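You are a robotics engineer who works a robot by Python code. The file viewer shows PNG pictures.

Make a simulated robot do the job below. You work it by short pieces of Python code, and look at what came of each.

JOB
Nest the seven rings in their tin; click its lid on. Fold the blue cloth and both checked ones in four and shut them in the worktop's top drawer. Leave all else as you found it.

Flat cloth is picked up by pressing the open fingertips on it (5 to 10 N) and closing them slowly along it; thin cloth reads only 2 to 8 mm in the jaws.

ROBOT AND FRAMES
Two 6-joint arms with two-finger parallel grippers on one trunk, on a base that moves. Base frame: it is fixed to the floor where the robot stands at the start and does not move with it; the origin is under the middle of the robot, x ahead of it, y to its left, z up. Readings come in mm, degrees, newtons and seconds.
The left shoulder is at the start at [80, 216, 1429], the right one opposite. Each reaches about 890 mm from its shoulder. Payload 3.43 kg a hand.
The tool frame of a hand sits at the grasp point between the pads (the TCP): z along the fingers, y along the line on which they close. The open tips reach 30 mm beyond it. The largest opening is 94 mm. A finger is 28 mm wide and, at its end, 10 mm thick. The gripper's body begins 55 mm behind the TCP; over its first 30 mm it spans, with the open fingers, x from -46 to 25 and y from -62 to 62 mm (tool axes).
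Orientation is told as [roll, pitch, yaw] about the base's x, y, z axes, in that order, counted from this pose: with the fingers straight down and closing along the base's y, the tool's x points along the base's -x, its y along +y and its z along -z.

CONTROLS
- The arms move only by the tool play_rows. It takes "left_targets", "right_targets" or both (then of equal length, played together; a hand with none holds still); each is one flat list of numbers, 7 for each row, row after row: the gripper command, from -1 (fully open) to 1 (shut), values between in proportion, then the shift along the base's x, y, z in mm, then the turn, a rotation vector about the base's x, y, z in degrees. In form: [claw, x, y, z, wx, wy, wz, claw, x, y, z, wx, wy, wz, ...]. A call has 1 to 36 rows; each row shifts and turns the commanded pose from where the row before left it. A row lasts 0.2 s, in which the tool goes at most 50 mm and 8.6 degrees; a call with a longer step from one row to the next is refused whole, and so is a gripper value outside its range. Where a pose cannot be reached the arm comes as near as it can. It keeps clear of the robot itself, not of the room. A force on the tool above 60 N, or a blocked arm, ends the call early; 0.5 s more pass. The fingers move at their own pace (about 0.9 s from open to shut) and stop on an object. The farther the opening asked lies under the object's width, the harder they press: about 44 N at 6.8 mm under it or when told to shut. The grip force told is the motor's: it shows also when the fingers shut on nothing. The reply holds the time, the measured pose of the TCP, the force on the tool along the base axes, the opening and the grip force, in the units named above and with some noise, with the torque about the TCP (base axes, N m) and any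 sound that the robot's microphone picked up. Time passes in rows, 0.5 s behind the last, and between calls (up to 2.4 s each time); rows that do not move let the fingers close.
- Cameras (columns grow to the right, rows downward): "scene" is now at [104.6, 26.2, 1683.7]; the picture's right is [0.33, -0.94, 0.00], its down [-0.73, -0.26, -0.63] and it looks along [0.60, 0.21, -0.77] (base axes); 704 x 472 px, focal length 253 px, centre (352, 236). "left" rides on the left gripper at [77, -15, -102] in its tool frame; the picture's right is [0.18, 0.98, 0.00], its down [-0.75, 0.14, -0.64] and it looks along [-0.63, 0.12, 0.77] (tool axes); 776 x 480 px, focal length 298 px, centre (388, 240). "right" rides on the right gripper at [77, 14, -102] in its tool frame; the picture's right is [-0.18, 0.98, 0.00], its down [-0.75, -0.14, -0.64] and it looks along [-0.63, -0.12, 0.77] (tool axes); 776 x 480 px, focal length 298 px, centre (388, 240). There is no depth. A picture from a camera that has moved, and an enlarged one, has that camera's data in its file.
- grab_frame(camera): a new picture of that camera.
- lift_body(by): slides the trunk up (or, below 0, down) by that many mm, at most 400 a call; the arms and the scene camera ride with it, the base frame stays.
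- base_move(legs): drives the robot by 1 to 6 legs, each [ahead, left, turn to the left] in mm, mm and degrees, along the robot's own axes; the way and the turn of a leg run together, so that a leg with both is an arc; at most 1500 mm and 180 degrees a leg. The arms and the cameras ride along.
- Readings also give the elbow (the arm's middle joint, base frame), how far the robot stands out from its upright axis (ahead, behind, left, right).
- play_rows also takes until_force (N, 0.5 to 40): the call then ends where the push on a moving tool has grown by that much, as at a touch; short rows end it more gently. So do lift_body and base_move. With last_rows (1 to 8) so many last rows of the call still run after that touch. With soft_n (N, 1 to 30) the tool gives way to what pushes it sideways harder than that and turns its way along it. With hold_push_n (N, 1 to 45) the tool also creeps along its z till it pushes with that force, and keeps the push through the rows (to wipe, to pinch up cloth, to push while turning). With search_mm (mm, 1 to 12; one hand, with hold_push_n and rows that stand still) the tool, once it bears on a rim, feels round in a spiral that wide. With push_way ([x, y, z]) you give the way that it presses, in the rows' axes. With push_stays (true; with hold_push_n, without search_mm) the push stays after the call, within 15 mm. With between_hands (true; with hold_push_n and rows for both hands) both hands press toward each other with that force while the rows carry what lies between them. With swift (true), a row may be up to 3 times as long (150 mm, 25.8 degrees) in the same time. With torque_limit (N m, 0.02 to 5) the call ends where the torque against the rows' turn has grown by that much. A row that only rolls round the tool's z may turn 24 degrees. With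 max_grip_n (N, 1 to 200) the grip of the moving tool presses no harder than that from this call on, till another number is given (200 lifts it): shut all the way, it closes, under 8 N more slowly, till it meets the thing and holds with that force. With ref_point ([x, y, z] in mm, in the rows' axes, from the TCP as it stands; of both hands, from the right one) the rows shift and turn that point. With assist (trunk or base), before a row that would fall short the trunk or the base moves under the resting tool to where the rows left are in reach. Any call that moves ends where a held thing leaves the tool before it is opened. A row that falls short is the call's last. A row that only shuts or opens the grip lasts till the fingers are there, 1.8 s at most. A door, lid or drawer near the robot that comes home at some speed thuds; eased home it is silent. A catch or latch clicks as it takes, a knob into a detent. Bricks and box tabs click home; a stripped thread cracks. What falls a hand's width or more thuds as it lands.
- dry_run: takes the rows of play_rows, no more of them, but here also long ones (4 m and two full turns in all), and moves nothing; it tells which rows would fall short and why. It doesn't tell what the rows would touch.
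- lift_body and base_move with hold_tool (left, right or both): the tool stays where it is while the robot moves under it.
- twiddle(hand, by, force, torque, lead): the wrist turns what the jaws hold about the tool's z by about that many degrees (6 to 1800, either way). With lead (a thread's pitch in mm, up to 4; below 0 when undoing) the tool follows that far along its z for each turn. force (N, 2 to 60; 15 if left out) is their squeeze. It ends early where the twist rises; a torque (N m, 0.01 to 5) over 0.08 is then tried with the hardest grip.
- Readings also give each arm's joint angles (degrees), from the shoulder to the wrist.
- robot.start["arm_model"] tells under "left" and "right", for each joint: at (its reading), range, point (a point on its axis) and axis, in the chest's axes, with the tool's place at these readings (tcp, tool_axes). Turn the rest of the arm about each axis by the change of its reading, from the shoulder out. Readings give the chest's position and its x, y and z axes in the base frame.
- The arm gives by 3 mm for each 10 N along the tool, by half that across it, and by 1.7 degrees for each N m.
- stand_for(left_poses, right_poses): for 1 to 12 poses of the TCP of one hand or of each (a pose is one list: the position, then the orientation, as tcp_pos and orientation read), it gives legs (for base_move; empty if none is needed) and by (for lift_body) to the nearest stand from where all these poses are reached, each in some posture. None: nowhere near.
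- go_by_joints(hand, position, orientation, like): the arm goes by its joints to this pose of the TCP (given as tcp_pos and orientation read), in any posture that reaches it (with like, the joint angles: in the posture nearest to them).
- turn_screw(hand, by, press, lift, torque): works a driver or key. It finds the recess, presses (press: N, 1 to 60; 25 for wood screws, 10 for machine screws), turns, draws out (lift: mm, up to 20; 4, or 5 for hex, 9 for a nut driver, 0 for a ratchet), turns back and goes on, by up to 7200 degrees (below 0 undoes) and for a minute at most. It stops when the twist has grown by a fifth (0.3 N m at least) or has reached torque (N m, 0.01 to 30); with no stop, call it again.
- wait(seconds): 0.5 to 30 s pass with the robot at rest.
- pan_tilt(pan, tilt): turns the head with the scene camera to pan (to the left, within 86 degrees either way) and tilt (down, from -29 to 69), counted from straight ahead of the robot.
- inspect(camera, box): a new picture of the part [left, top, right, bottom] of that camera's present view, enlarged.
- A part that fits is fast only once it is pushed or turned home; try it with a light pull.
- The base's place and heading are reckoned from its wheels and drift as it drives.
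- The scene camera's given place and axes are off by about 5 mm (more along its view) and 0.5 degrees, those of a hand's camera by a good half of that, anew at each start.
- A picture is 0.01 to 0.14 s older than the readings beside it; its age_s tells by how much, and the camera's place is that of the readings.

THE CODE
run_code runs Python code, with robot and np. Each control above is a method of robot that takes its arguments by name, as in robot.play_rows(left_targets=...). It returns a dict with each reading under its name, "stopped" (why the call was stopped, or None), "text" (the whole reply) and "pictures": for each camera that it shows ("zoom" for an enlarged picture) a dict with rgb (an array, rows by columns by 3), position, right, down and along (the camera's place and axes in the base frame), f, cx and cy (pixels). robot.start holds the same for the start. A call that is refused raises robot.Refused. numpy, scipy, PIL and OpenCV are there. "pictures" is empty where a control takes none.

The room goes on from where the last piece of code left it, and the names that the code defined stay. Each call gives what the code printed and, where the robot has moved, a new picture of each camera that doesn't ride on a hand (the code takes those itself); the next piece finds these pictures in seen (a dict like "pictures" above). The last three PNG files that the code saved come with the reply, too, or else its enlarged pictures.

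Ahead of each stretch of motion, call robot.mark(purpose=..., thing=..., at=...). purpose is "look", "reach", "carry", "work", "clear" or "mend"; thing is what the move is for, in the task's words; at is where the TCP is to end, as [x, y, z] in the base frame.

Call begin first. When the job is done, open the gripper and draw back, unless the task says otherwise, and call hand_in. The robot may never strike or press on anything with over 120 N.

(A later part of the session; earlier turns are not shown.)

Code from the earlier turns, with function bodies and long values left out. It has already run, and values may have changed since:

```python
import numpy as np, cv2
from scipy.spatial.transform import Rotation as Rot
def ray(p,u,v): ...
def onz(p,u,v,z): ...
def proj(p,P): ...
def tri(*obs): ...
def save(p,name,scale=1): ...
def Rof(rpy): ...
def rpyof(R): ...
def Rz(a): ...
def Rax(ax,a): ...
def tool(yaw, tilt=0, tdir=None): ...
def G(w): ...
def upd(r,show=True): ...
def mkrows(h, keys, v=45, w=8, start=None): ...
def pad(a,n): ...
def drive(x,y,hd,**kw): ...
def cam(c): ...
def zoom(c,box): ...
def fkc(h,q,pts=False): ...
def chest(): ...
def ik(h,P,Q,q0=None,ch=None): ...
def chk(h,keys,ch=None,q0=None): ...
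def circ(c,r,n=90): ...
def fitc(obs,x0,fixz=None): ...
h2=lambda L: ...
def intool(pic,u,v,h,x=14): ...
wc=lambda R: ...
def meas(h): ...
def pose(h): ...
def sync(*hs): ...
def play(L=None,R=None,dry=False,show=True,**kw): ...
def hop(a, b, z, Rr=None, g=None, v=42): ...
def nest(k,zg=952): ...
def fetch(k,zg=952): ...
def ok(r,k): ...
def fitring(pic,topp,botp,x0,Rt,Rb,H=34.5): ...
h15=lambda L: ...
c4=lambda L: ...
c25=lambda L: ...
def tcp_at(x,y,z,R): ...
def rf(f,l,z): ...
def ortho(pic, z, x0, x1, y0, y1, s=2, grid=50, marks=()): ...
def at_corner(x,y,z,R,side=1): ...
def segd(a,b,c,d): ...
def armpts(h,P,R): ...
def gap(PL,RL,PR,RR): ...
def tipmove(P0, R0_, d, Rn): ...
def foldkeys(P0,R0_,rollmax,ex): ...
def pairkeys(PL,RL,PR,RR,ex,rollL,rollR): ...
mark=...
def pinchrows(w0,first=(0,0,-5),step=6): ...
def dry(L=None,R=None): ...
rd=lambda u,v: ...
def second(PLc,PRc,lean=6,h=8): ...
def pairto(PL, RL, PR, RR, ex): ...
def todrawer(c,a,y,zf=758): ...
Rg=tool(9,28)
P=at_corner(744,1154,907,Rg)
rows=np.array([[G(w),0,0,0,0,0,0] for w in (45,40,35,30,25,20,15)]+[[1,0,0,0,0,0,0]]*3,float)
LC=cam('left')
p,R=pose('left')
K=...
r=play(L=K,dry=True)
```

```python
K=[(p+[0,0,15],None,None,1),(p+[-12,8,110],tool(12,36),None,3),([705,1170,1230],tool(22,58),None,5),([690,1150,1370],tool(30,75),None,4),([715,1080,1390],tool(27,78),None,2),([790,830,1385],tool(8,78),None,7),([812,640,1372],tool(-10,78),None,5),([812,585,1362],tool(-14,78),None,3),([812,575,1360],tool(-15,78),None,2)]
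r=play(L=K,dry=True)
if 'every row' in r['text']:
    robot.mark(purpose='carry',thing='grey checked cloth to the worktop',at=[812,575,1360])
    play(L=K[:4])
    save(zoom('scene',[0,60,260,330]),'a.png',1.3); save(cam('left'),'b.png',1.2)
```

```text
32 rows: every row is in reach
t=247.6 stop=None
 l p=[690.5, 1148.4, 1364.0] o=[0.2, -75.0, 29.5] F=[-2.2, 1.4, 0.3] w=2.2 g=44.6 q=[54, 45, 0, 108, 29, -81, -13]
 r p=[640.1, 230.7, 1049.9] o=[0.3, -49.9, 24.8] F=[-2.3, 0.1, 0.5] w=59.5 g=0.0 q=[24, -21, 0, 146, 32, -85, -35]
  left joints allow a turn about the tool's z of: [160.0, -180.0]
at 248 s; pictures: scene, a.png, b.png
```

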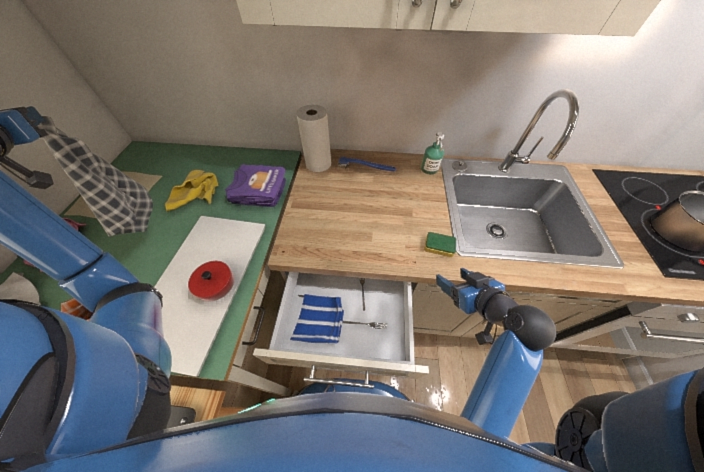

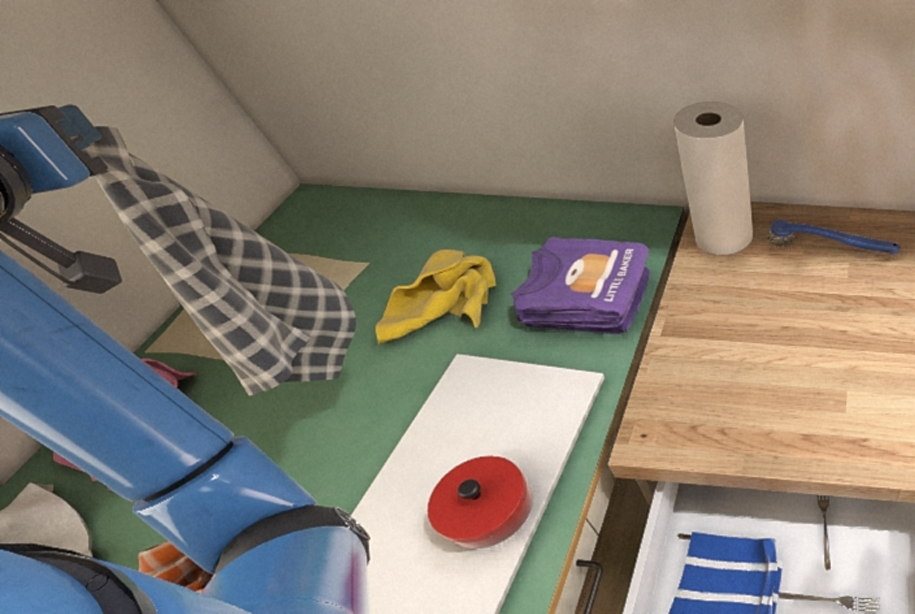

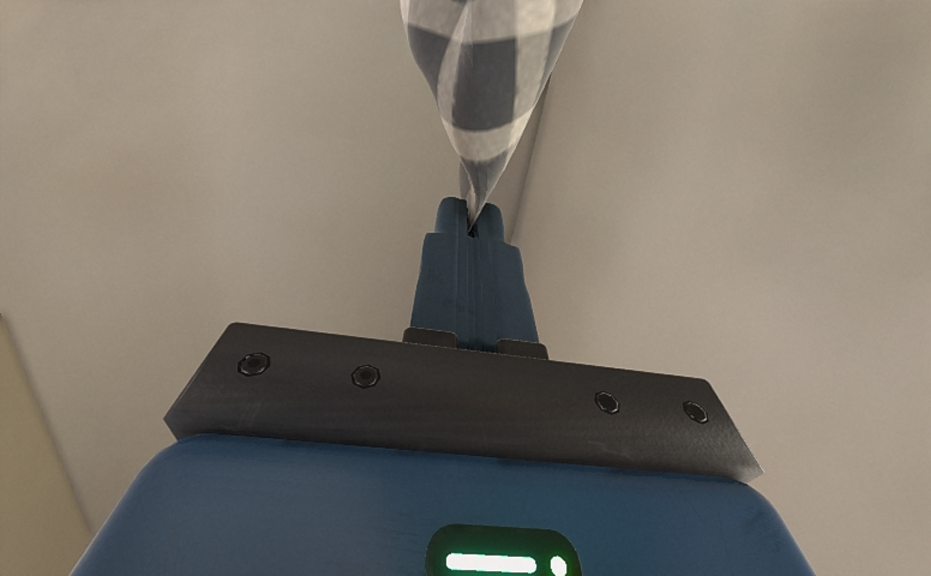

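```python
play(L=K[4:]+[(None,None,None,3)])
robot.wait(seconds=1.0)
ZH=zoom('scene',[230,60,410,290]); save(ZH,'a.png',2)
RHc=cam('right'); save(RHc,'b.png',1.5)
```

```text
t=255.1 stop=None
 l p=[811.7, 574.8, 1359.9] o=[-1.1, -77.9, -13.7] F=[-2.5, 0.2, 0.9] w=2.2 g=44.2 q=[-10, 33, 0, 134, 10, -90, -2]
 r p=[640.0, 230.5, 1049.9] o=[0.3, -50.0, 24.8] F=[-1.0, 0.2, -0.5] w=59.5 g=0.1 q=[24, -21, 0, 146, 32, -85, -35]
  left joints allow a turn about the tool's z of: [170.0, -170.0]
at 257 s; pictures: scene, a.png, b.png
```

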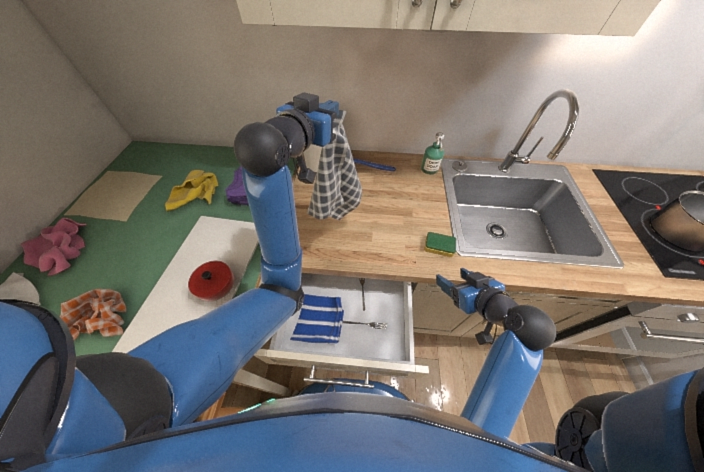

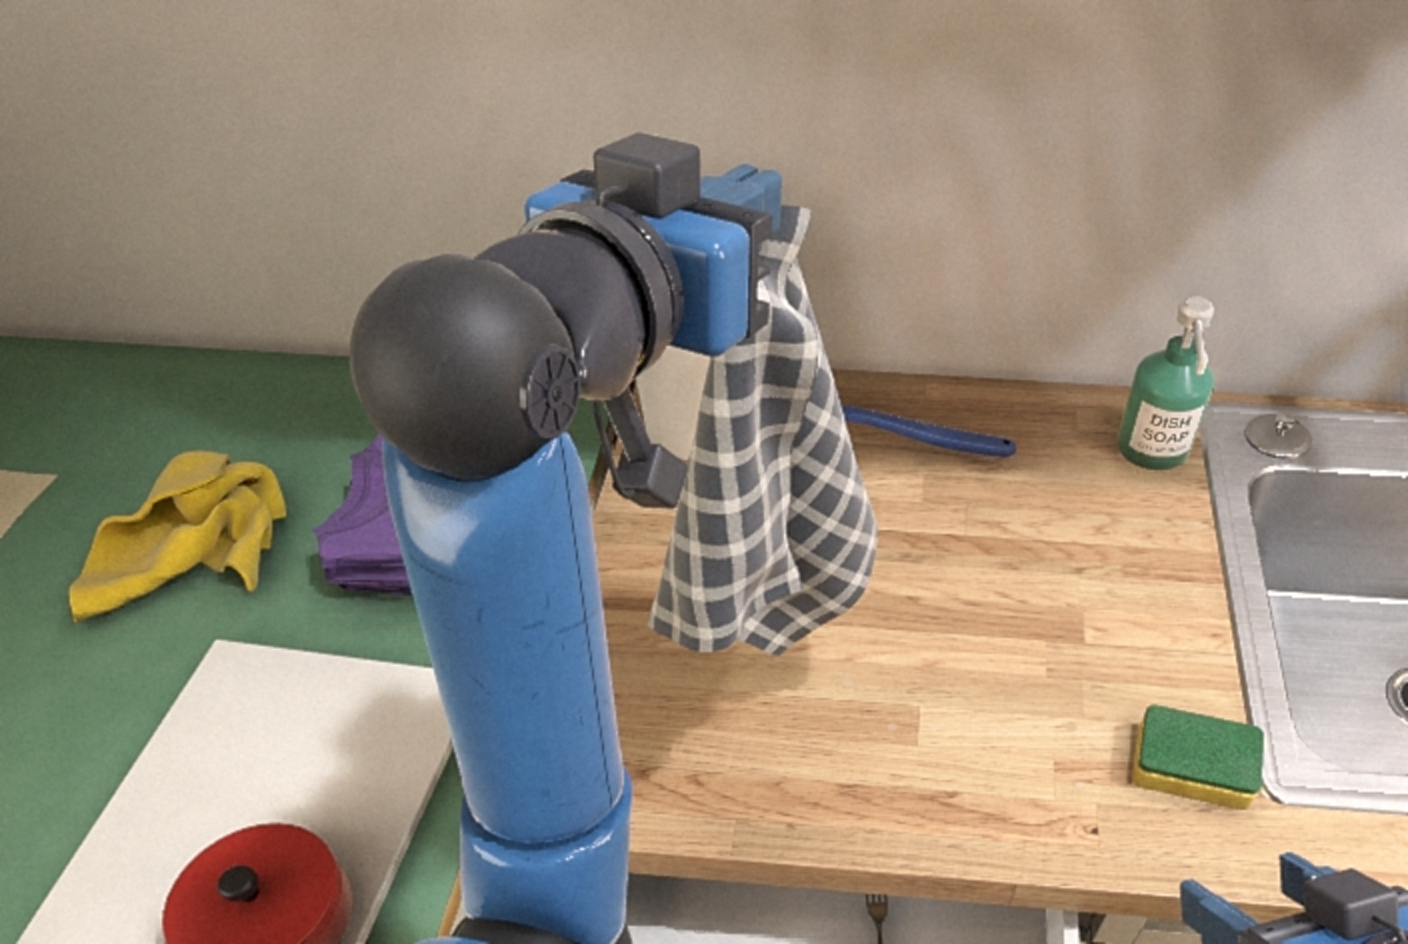

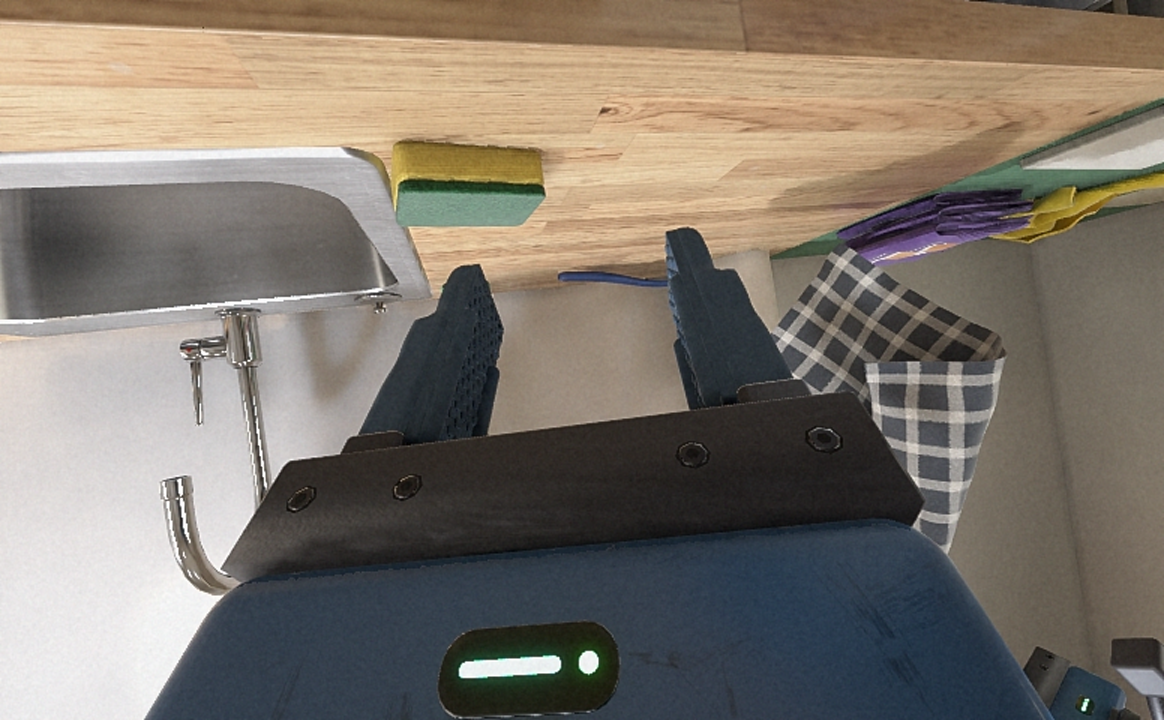

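```python
ZH2=zoom('scene',[295,100,385,225]); save(ZH2['rgb'][:,150:560],'a.png',2.6)
RZ2=zoom('right',[490,140,690,380]); save(RZ2['rgb'][::-1,::-1][:,140:640],'b.png',2.4)
```

```text
at 257 s; pictures: a.png, b.png
```

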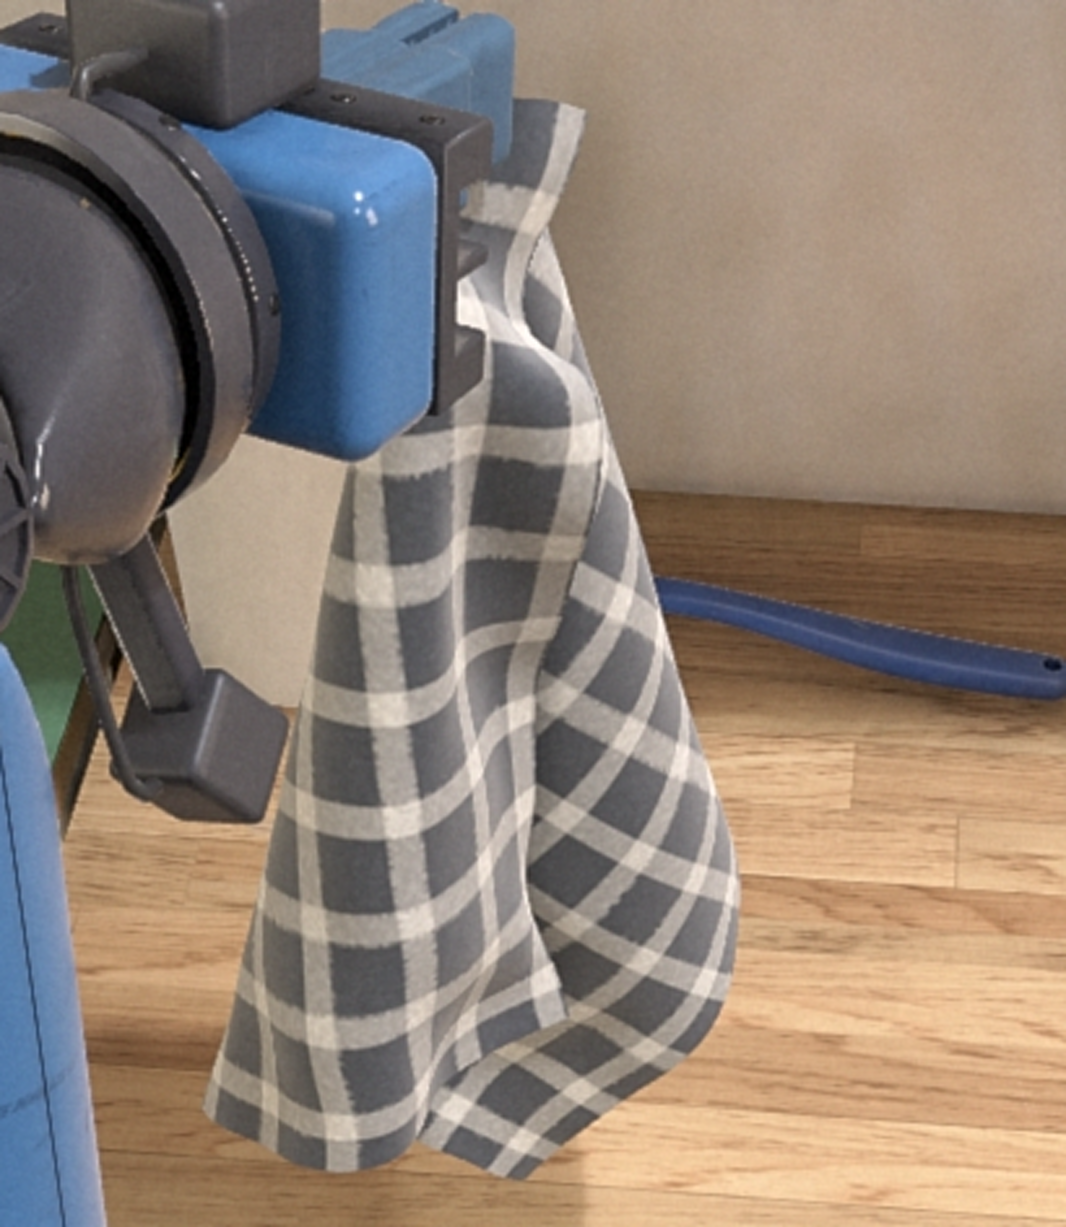

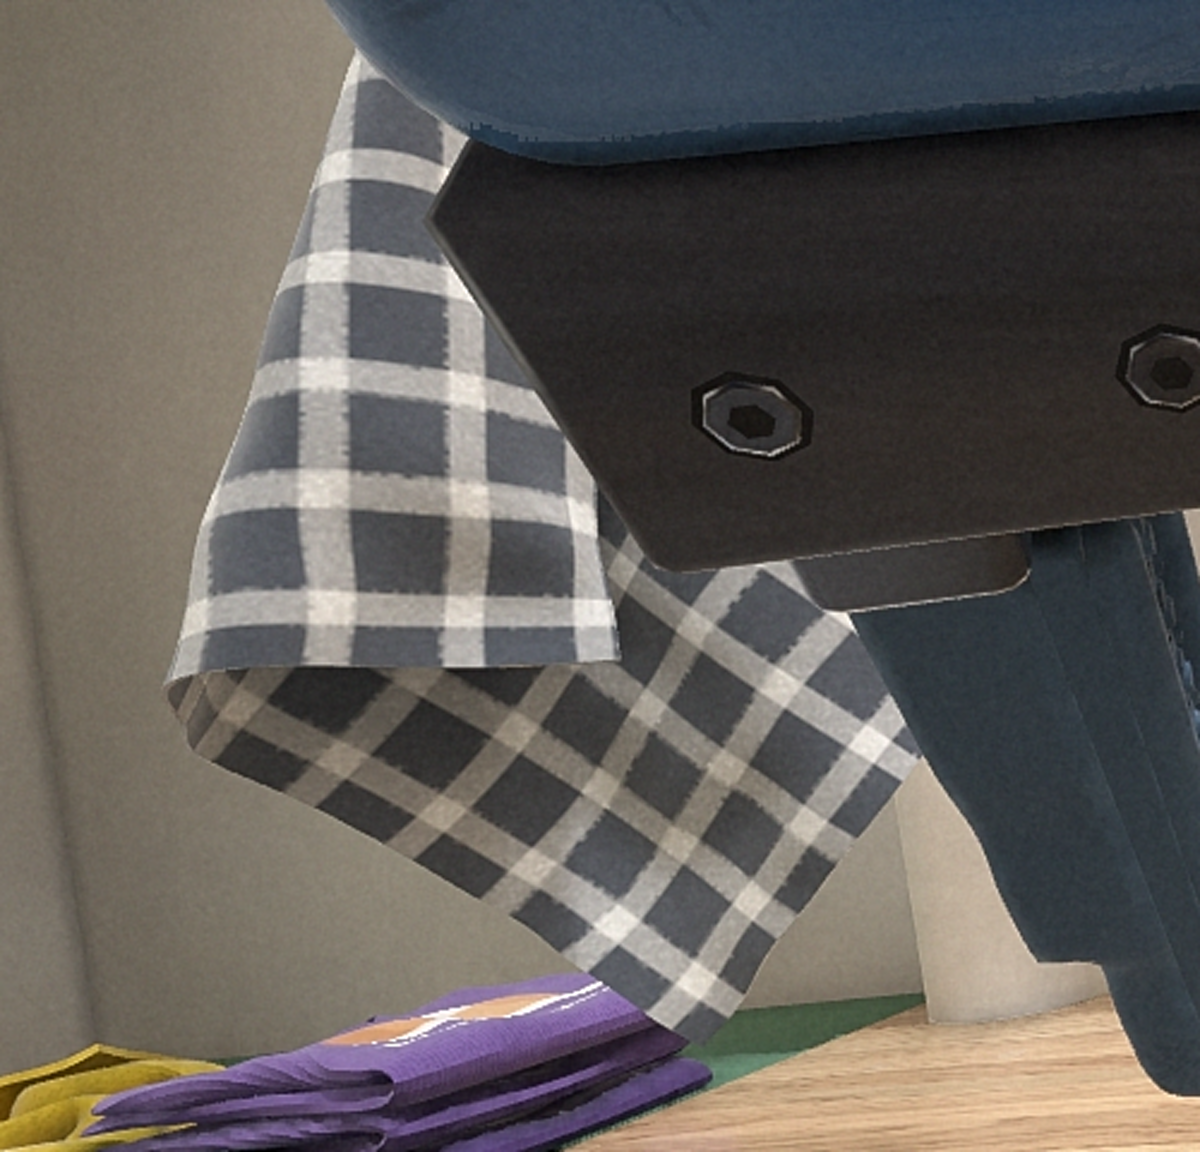

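```python
hh=lambda U,V:(ZH2,150+U/2.6,V/2.6); rr=lambda U,V:(RZ2,776-(140+U/2.4),480-V/2.4)
PT={}
for n,a,b in [('c2',(568,1018),(620,660)),('s1',(468,1065),(462,666)),('s2',(425,1110),(328,666)),('s3',(342,1170),(180,680)),('e1',(552,980),(612,612)),('x11',(462,1025),(465,610)),('x21',(480,925),(468,495)),('low',(524,1180),(700,1048)),('lowx',(517,1152),(700,988))]:
    X,e=tri(hh(*a),rr(*b)); PT[n]=X; print(n,X.round(1),e)
```

```text
c2 [ 810.8  544.1 1089.6] [array([ 2. , -2.2]), array([ 3.3, -2. ])]
s1 [ 786.   568.9 1092.6] [array([ 2. , -2.5]), array([ 3.9, -2.2])]
s2 [ 762.3  577.6 1096.3] [array([ 0.2, -0.4]), array([ 0.5, -0.3])]
s3 [ 739.9  595.4 1095.6] [array([ 1.5, -2.3]), array([ 3.9, -2. ])]
e1 [ 813.4  548.4 1103. ] [array([ 2.6, -2.8]), array([ 4.2, -2.5])]
x11 [ 789.   569.8 1107. ] [array([ 2.7, -3.2]), array([ 5. , -2.8])]
x21 [ 794.8  566.  1138.7] [array([ 0.1, -0.2]), array([ 0.3, -0.2])]
low [836.9 567.1 976.2] [array([ 1.3, -1.7]), array([ 2.4, -1.8])]
lowx [837.8 567.6 992.5] [array([ 2.9, -3.6]), array([ 5.2, -3.8])]
at 257 s; pictures: none, as the robot has not moved
```

```python
for n,a,b in [('r2',(580,1090),(752,900)),('r3',(648,1038),(805,820)),('r4',(705,988),(868,742)),('l2',(455,1110),(618,925)),('m',(520,1052),(678,845)),('m2',(592,1012),(725,770)),('m3',(650,960),(778,690))]:
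    X,e=tri(hh(*a),rr(*b)); print(n,X.round(1),e)
c2=PT['c2']; fd=(PT['s2']-c2); fd[2]=0; fd/=np.linalg.norm(fd)
tgt=c2+fd*17+[2,3,17]; print(tgt)
for hdg in(100,110,120):
  for tl in(90,100,110):
    R_=tool(hdg,tl); P=tgt-20*R_[:,2]; q,e,m=ik('right',P,R_,[10,40,0,70,-60,-90,0]); print(hdg,tl,q.round(),round(e,1),round(m))
```

```text
r2 [ 845.   548.2 1016.9] [array([ 1.6, -1.9]), array([ 2.6, -1.9])]
r3 [ 850.   527.5 1038.8] [array([ 0.6, -0.7]), array([ 0.9, -0.7])]
r4 [ 857.9  509.5 1058.1] [array([ 1.9, -1.9]), array([ 2.7, -1.9])]
l2 [ 832.4  587.  1015.1] [array([ 1.8, -2.3]), array([ 3.4, -2.3])]
m [ 840.4  566.9 1036.5] [array([ 1. , -1.2]), array([ 1.7, -1.2])]
m2 [ 841.2  544.2 1057. ] [array([ 0.1, -0.2]), array([ 0.1, -0.1])]
m3 [ 846.9  526.6 1077.6] [array([ 0.4, -0.5]), array([ 0.6, -0.4])]
[ 798.812852    556.77360338 1106.61924637]
100 90 [ -7.  29.   0.  71.  90. -88. -80.] 0.0 27
100 100 [ -7.  29.   0.  64. 100. -87. -87.] 0.0 28
100 110 [ -9.  31.   0.  55. 110. -88. -95.] 0.0 27
110 90 [ -7.  37.   0.  57.  91. -98. -85.] 0.0 17
110 100 [ -37.   45.    0.    2. -164.  -99. -137.] 260.4 0
110 110 [ -37.   45.    0.    2. -164. -104. -127.] 235.7 0
120 90 [ -38.   45.    0.    2. -164.  -99. -134.] 301.5 0
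120 100 [ -37.   45.    0.    2. -164. -106. -119.] 276.0 0
120 110 [ -36.   46.    0.    2. -164. -110. -110.] 249.0 0
at 257 s; pictures: none, as the robot has not moved
```

```python
Rg=tool(111,108); tgt=np.array([797.5,556.5,1106.])
Pg=tgt-18*Rg[:,2]; Ppre=Pg-62*Rg[:,2]
K=[([720,300,1075],tool(58,76),G(44),6),([810,420,1080],tool(98,100),None,6),(Ppre,Rg,None,3),(None,None,None,1)]
chk('right',K+[(Pg,Rg)])
r=play(R=K+[(Pg,Rg,None,3)],dry=True)
if 'every row' in r['text']:
    robot.mark(purpose='reach',thing='neighbouring corner of the grey cloth',at=Pg.tolist())
    play(R=K)
    RHc=cam('right'); p,R=meas('right')
    save(mark(RHc,[c2,tgt,p+R@[0,0,80]],1.6),'b.png')
    ZH3=zoom('scene',[295,140,415,260]); save(mark(ZH3,[c2,tgt],1.6),'a.png')
```

```text
r [720, 300, 1075] q [23, -5, 0, 121, 71, -83, -61] err 0.0 margin 26
r [810, 420, 1080] q [5, 27, 0, 63, 100, -98, -88] err 0.0 margin 17
r [825, 485, 1081] q [-3, 52, 0, 13, 101, -109, -112] err 1.3 margin 6
r [825, 485, 1081] q [-3, 52, 0, 13, 101, -109, -112] err 1.3 margin 6
r [804, 541, 1100] q [-9, 41, 0, 38, 107, -100, -98] err 0.0 margin 15
19 rows: every row is in reach
t=260.9 stop=None
 l p=[811.4, 574.9, 1360.4] o=[-1.0, -77.9, -13.8] F=[-1.3, -1.2, -0.7] w=2.2 g=44.0 q=[-10, 33, 0, 134, 10, -90, -2]
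 r p=[823.9, 482.6, 1080.8] o=[-179.2, -72.2, -70.4] F=[1.5, 1.7, -2.2] w=43.5 g=0.0 q=[-2, 49, 0, 19, 102, -108, -109]
  right joints allow a turn about the tool's z of: [290.0, -60.0]
at 262 s; pictures: scene, b.png, a.png
```

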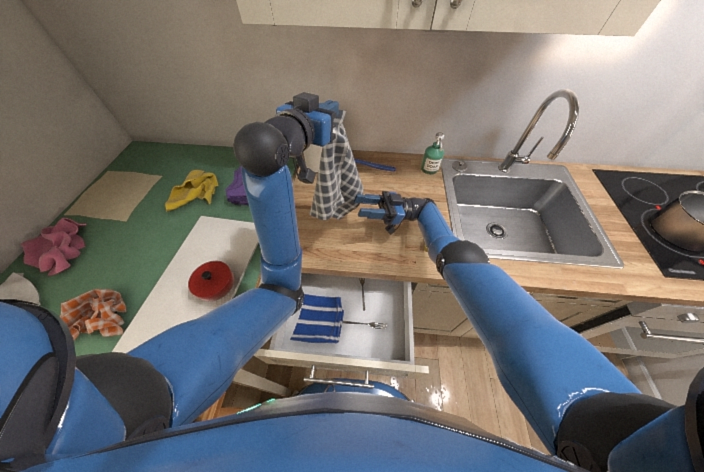

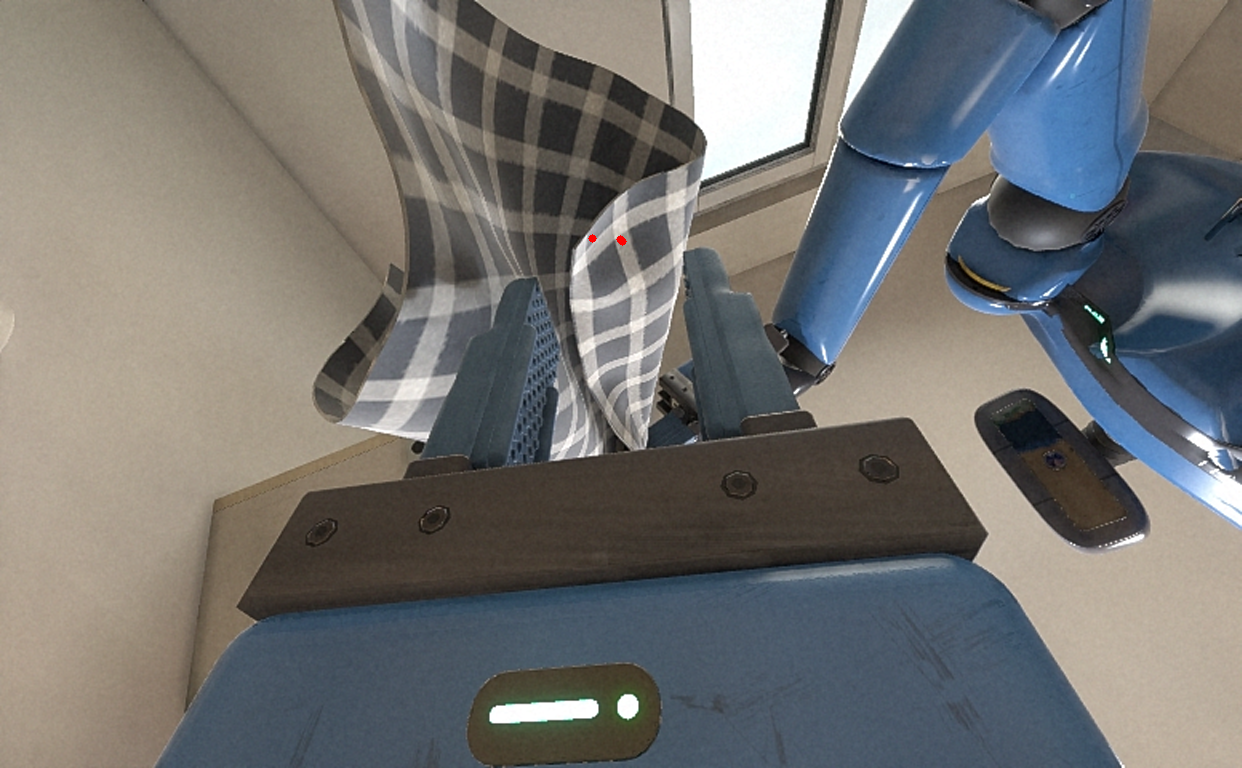

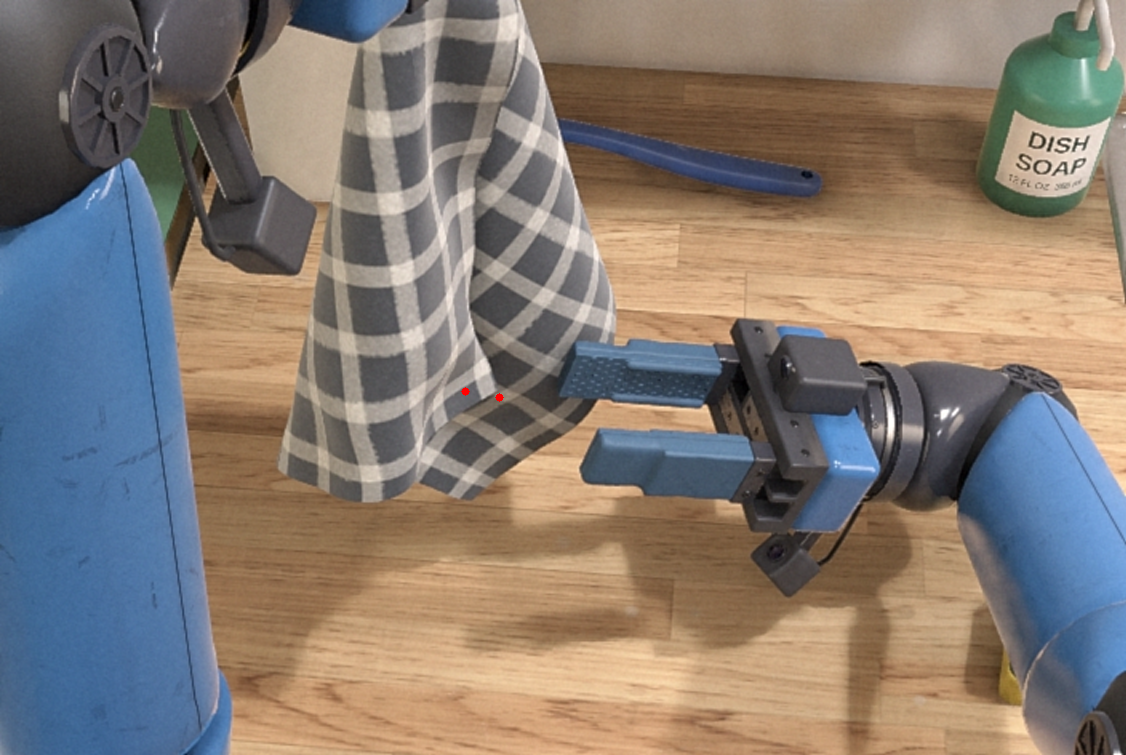

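```python
c2n,e=tri((RHc,576/1.6,245/1.6),(ZH3,497/1.6,393/1.6)); print(c2n,e)
d=np.clip(c2n-c2,-5,5)*.7
play(R=[(Pg+d-14*Rg[:,2],Rg,None,2),(Pg+d,Rg,None,2),(None,None,None,1),(None,None,1,1),(None,None,1,1)])
save(cam('right'),'b.png',1.3); save(zoom('scene',[295,140,415,260]),'a.png',1.5)
```

```text
[ 815.79437003  545.32211641 1089.03743895] [array([ 1.1, -2.6]), array([ 1.1, -1.9])]
t=265.5 stop=None
 l p=[812.0, 575.4, 1360.1] o=[-1.1, -77.9, -13.7] F=[-2.3, -1.4, 0.2] w=2.2 g=44.3 q=[-10, 33, 0, 134, 10, -90, -2]
 r p=[806.5, 538.2, 1099.0] o=[-179.9, -72.3, -69.9] F=[0.0, 0.9, -1.8] w=1.9 g=44.4 q=[-8, 40, 0, 39, 106, -100, -98]
  right joints allow a turn about the tool's z of: [270.0, -70.0]
at 266 s; pictures: scene, b.png, a.png
```

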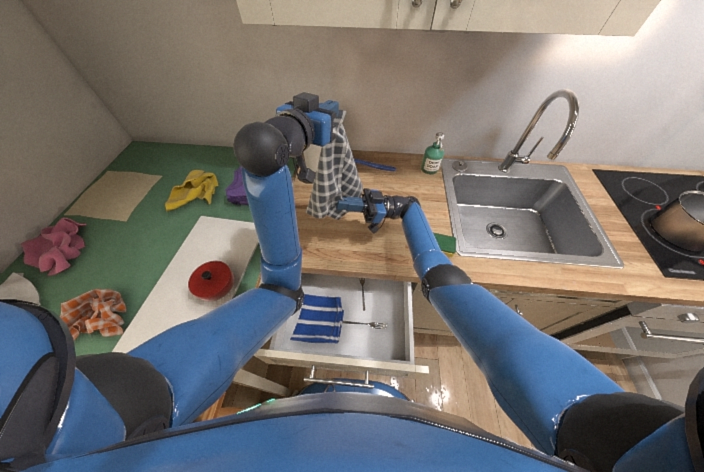

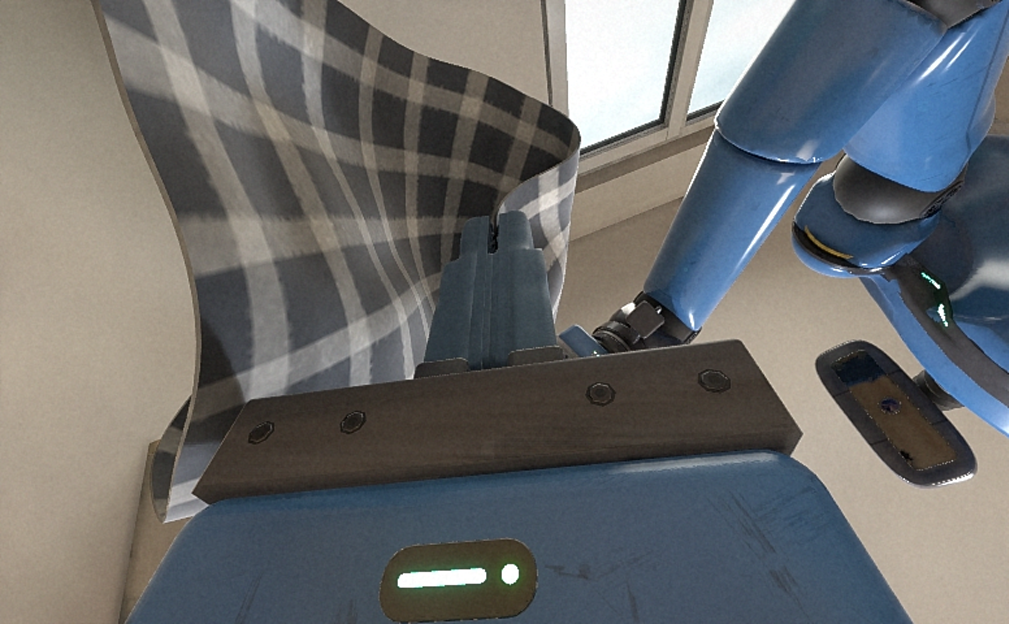

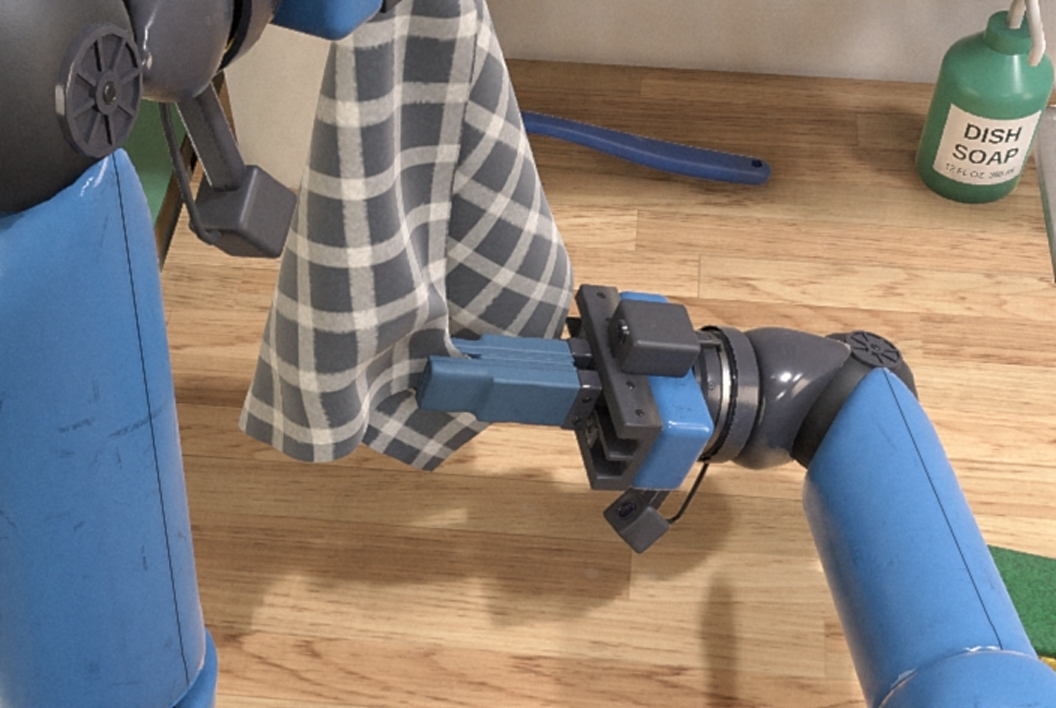

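```python
from scipy.spatial.transform import Slerp
sync()
AL=np.array([13,0,25.]); AR=np.array([-13,0,25.])
def slerp(A,B,t): return Slerp([0,1],Rot.from_matrix([A,B]))([t]).as_matrix()[0]
PSI=45; U=np.array([np.cos(np.radians(PSI)),np.sin(np.radians(PSI)),0]); V=np.array([-U[1],U[0],0]); SCEN=np.array([858,500,911.])
def laypose(s,h,tl,tr,rl,rr,D=232,dl=0,dh=0):
    # s: place across the edge, h: height of the right tips; roll>0: fingers point to the left
    RL=Rax(U,rl)@tool(PSI,tl); RR=Rax(U,rr)@tool(PSI,tr)
    aL=SCEN+U*D/2+V*(s+dl)+[0,0,h+dh]; aR=SCEN-U*D/2+V*s+[0,0,h]
    return (aL-RL@AL,RL),(aR-RR@AR,RR)
def spread(target,n=16,Dmid=215):
    (PL1,RL1),(PR1,RR1)=target; PL0,RL0=pose('left'); PR0,RR0=pose('right')
    a0,b0,a1,b1=PL0+RL0@AL,PR0+RR0@AR,PL1+RL1@AL,PR1+RR1@AR
    d0,d1=a0-b0,a1-b1; l0,l1=np.linalg.norm(d0),np.linalg.norm(d1); KL=[];KR=[]
    for i in range(1,n+1):
        t=i/n; t=.6*t+.4*(1-np.cos(np.pi*t))/2
        d=d0/l0*(1-t)+d1/l1*t; d/=np.linalg.norm(d); l=l0*(1-t)+l1*t-(min(l0,l1)-Dmid)*np.sin(np.pi*t)
        c=(a0+b0)/2*(1-t)+(a1+b1)/2*t; RL=slerp(RL0,RL1,t); RR=slerp(RR0,RR1,t)
        KL.append((c+d*l/2-RL@AL,RL,None,1)); KR.append((c-d*l/2-RR@AR,RR,None,1))
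    return KL,KR
PA=laypose(-115,305,42,52,-25,5,228,0,-28)
KLs,KRs=spread(PA,16)
for a,b in list(zip(KLs,KRs))[1::2]: print(a[0].round(),b[0].round(),gap(a[0],a[1],b[0],b[1]))
seq=[(laypose(-85,270,40,48,-25,5,232,0,-28),1),(laypose(5,195,34,42,-20,5,232,0,-28),3),(laypose(75,130,30,36,-15,5,232,0,-28),3),(laypose(30,85,30,32,-10,10,232,5,-18),2),(laypose(-50,18,28,28,-5,15,232,28,0),4)]
for (a,b),n in seq: print(a[0].round(),b[0].round(),gap(a[0],a[1],b[0],b[1]))
play(L=KLs+[(a[0],a[1],None,n) for (a,b),n in seq],R=KRs+[(b[0],b[1],None,n) for (a,b),n in seq],dry=True)
```

```text
[ 831.  569. 1355.] [ 808.  515. 1101.] (260, np.float64(0.0), 17, np.float64(0.0), 21)
[ 857.  563. 1345.] [ 808.  484. 1108.] (255, np.float64(0.0), 23, np.float64(0.0), 26)
[ 890.  558. 1329.] [ 807.  447. 1120.] (250, np.float64(0.0), 29, np.float64(0.0), 28)
[ 924.  552. 1304.] [ 806.  408. 1142.] (242, np.float64(0.0), 31, np.float64(0.0), 27)
[ 955.  542. 1273.] [ 811.  374. 1169.] (226, np.float64(0.0), 32, np.float64(0.0), 24)
[ 978.  528. 1246.] [ 820.  348. 1193.] (208, np.float64(0.0), 33, np.float64(0.0), 18)
[ 995.  514. 1226.] [ 830.  330. 1210.] (193, np.float64(0.0), 33, np.float64(0.0), 13)
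[1007.  502. 1213.] [ 839.  318. 1221.] (184, np.float64(0.0), 33, np.float64(0.0), 9)
[ 988.  526. 1178.] [ 817.  338. 1188.] (191, np.float64(0.0), 32, np.float64(0.0), 7)
[ 927.  590. 1104.] [ 754.  402. 1116.] (197, np.float64(0.0), 26, np.float64(0.0), 10)
[ 881.  639. 1040.] [ 706.  452. 1054.] (195, np.float64(0.0), 25, np.float64(0.0), 15)
[ 911.  609. 1006.] [ 739.  420. 1010.] (207, np.float64(0.0), 30, np.float64(0.0), 16)
[954. 568. 957.] [798. 363. 944.] (235, np.float64(0.0), 41, np.float64(0.0), 20)
29 rows: every row is in reach
at 266 s; pictures: scene
```

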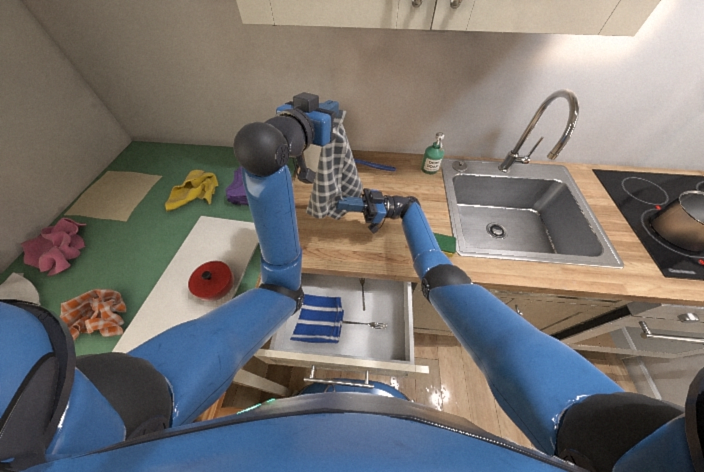

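```python
def bump(K,b): n=len(K); return [(k[0]+[0,0,b*np.sin(np.pi*(i+1)/n)],)+tuple(k[1:]) for i,k in enumerate(K)]
KLs,KRs=bump(KLs,30),bump(KRs,30)
r=play(L=KLs,R=KRs,dry=True)
if 'every row' in r['text']:
    robot.mark(purpose='work',thing='spread the grey checked cloth',at=KRs[-1][0].tolist())
    play(L=KLs+[(None,None,None,3)],R=KRs+[(None,None,None,3)])
    save(zoom('scene',[290,110,470,270]),'a.png',1.8)
    save(np.vstack([cam('left')['rgb'][:320],cam('right')['rgb'][:320]]),'b.png',1.3)
```

```text
16 rows: every row is in reach
t=269.9 stop=None
 l p=[1006.4, 502.5, 1212.4] o=[-32.2, -37.5, 65.6] F=[-3.5, 0.6, 2.4] w=2.0 g=44.2 q=[-24, 57, 0, 64, -28, -82, 68]
 r p=[839.1, 317.9, 1221.7] o=[8.5, -51.7, 38.4] F=[0.1, 1.1, -0.5] w=1.9 g=43.9 q=[9, 31, 0, 118, 41, -107, -19]
  left joints allow a turn about the tool's z of: [240.0, -100.0] | right joints allow a turn about the tool's z of: [190.0, -150.0]
at 271 s; pictures: scene, a.png, b.png
```

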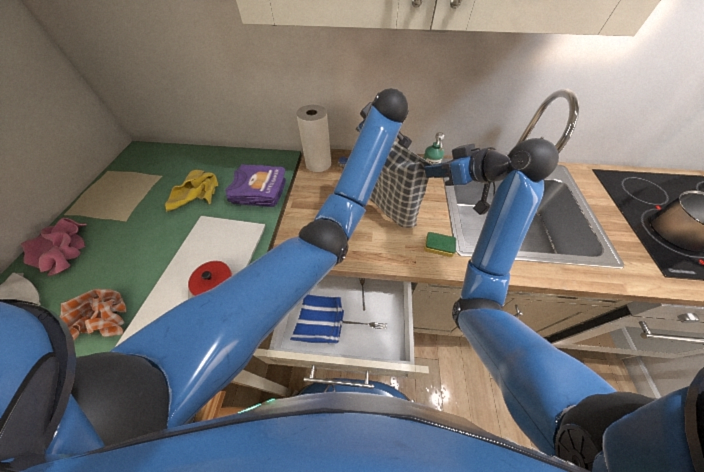

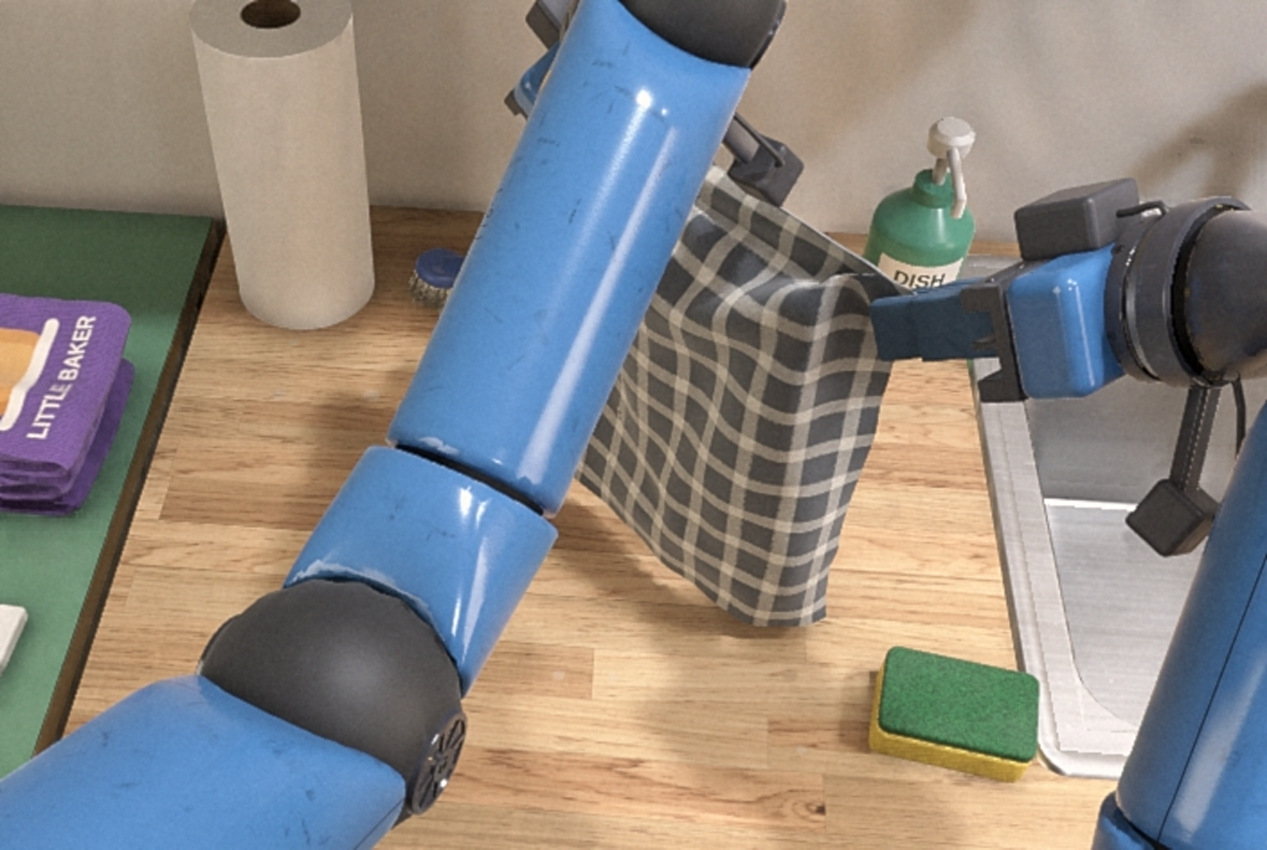

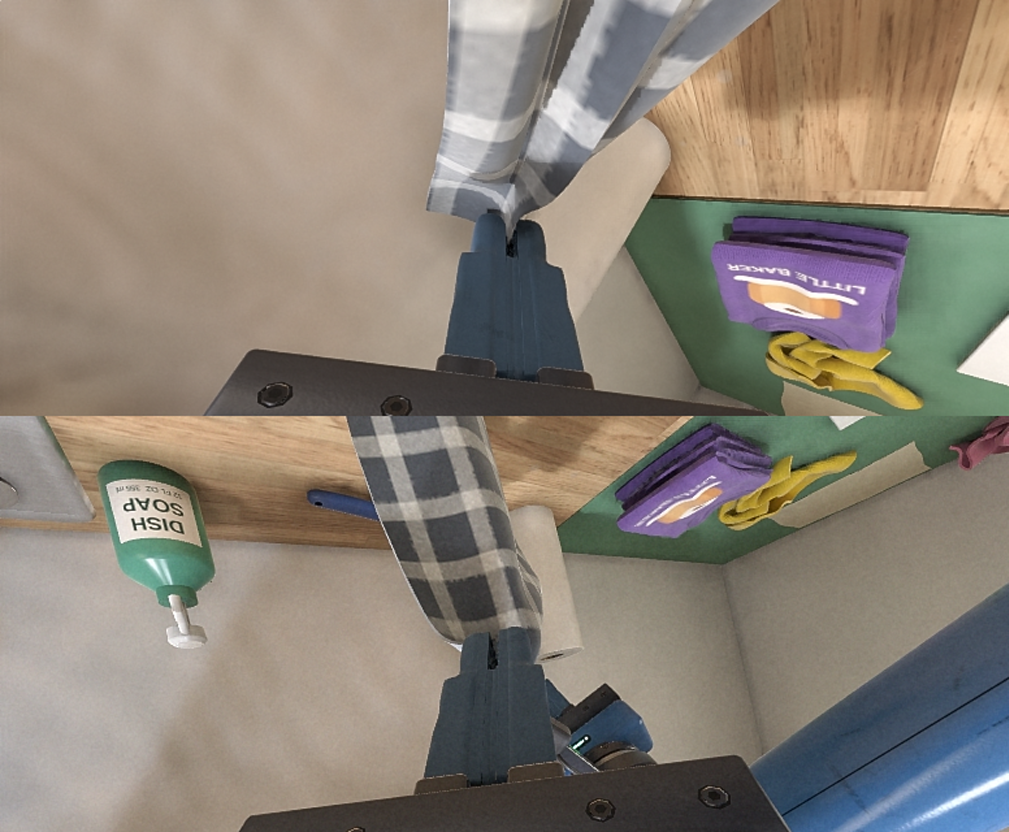

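```python
seq=[(laypose(-98,282,38,48,-23,5,228,0,-28),1),(laypose(-70,262,36,45,-22,5,228,0,-28),1),(laypose(15,195,31,38,-16,5,228,0,-28),3),(laypose(80,135,28,30,-10,5,228,0,-28),3)]
KL=[(a[0],a[1],None,n) for (a,b),n in seq]+[(None,None,None,1)]; KR=[(b[0],b[1],None,n) for (a,b),n in seq]+[(None,None,None,1)]
r=play(L=KL,R=KR,dry=True)
if 'every row' in r['text']:
    robot.mark(purpose='work',thing='fold the grey checked cloth in half',at=[798,363,944])
    play(L=KL,R=KR)
    ZF=zoom('scene',[280,160,460,290]); save(ZF,'a.png',1.8)
    LF=cam('left'); RF=cam('right'); save(np.vstack([LF['rgb'][:320],RF['rgb'][:320]]),'b.png',1.3)
```

```text
9 rows: every row is in reach
t=274.0 stop=None
 l p=[878.4, 639.6, 1045.5] o=[-11.1, -27.5, 50.2] F=[-0.5, 1.8, 0.9] w=2.0 g=43.9 q=[-12, 31, 0, 90, -16, -96, 49]
 r p=[704.3, 458.1, 1061.1] o=[5.8, -30.1, 42.4] F=[-0.6, 0.5, -1.1] w=1.9 g=43.8 q=[-20, 11, 0, 124, 15, -108, -11]
  left joints allow a turn about the tool's z of: [220.0, -120.0] | right joints allow a turn about the tool's z of: [180.0, -160.0]
at 274 s; pictures: scene, a.png, b.png
```

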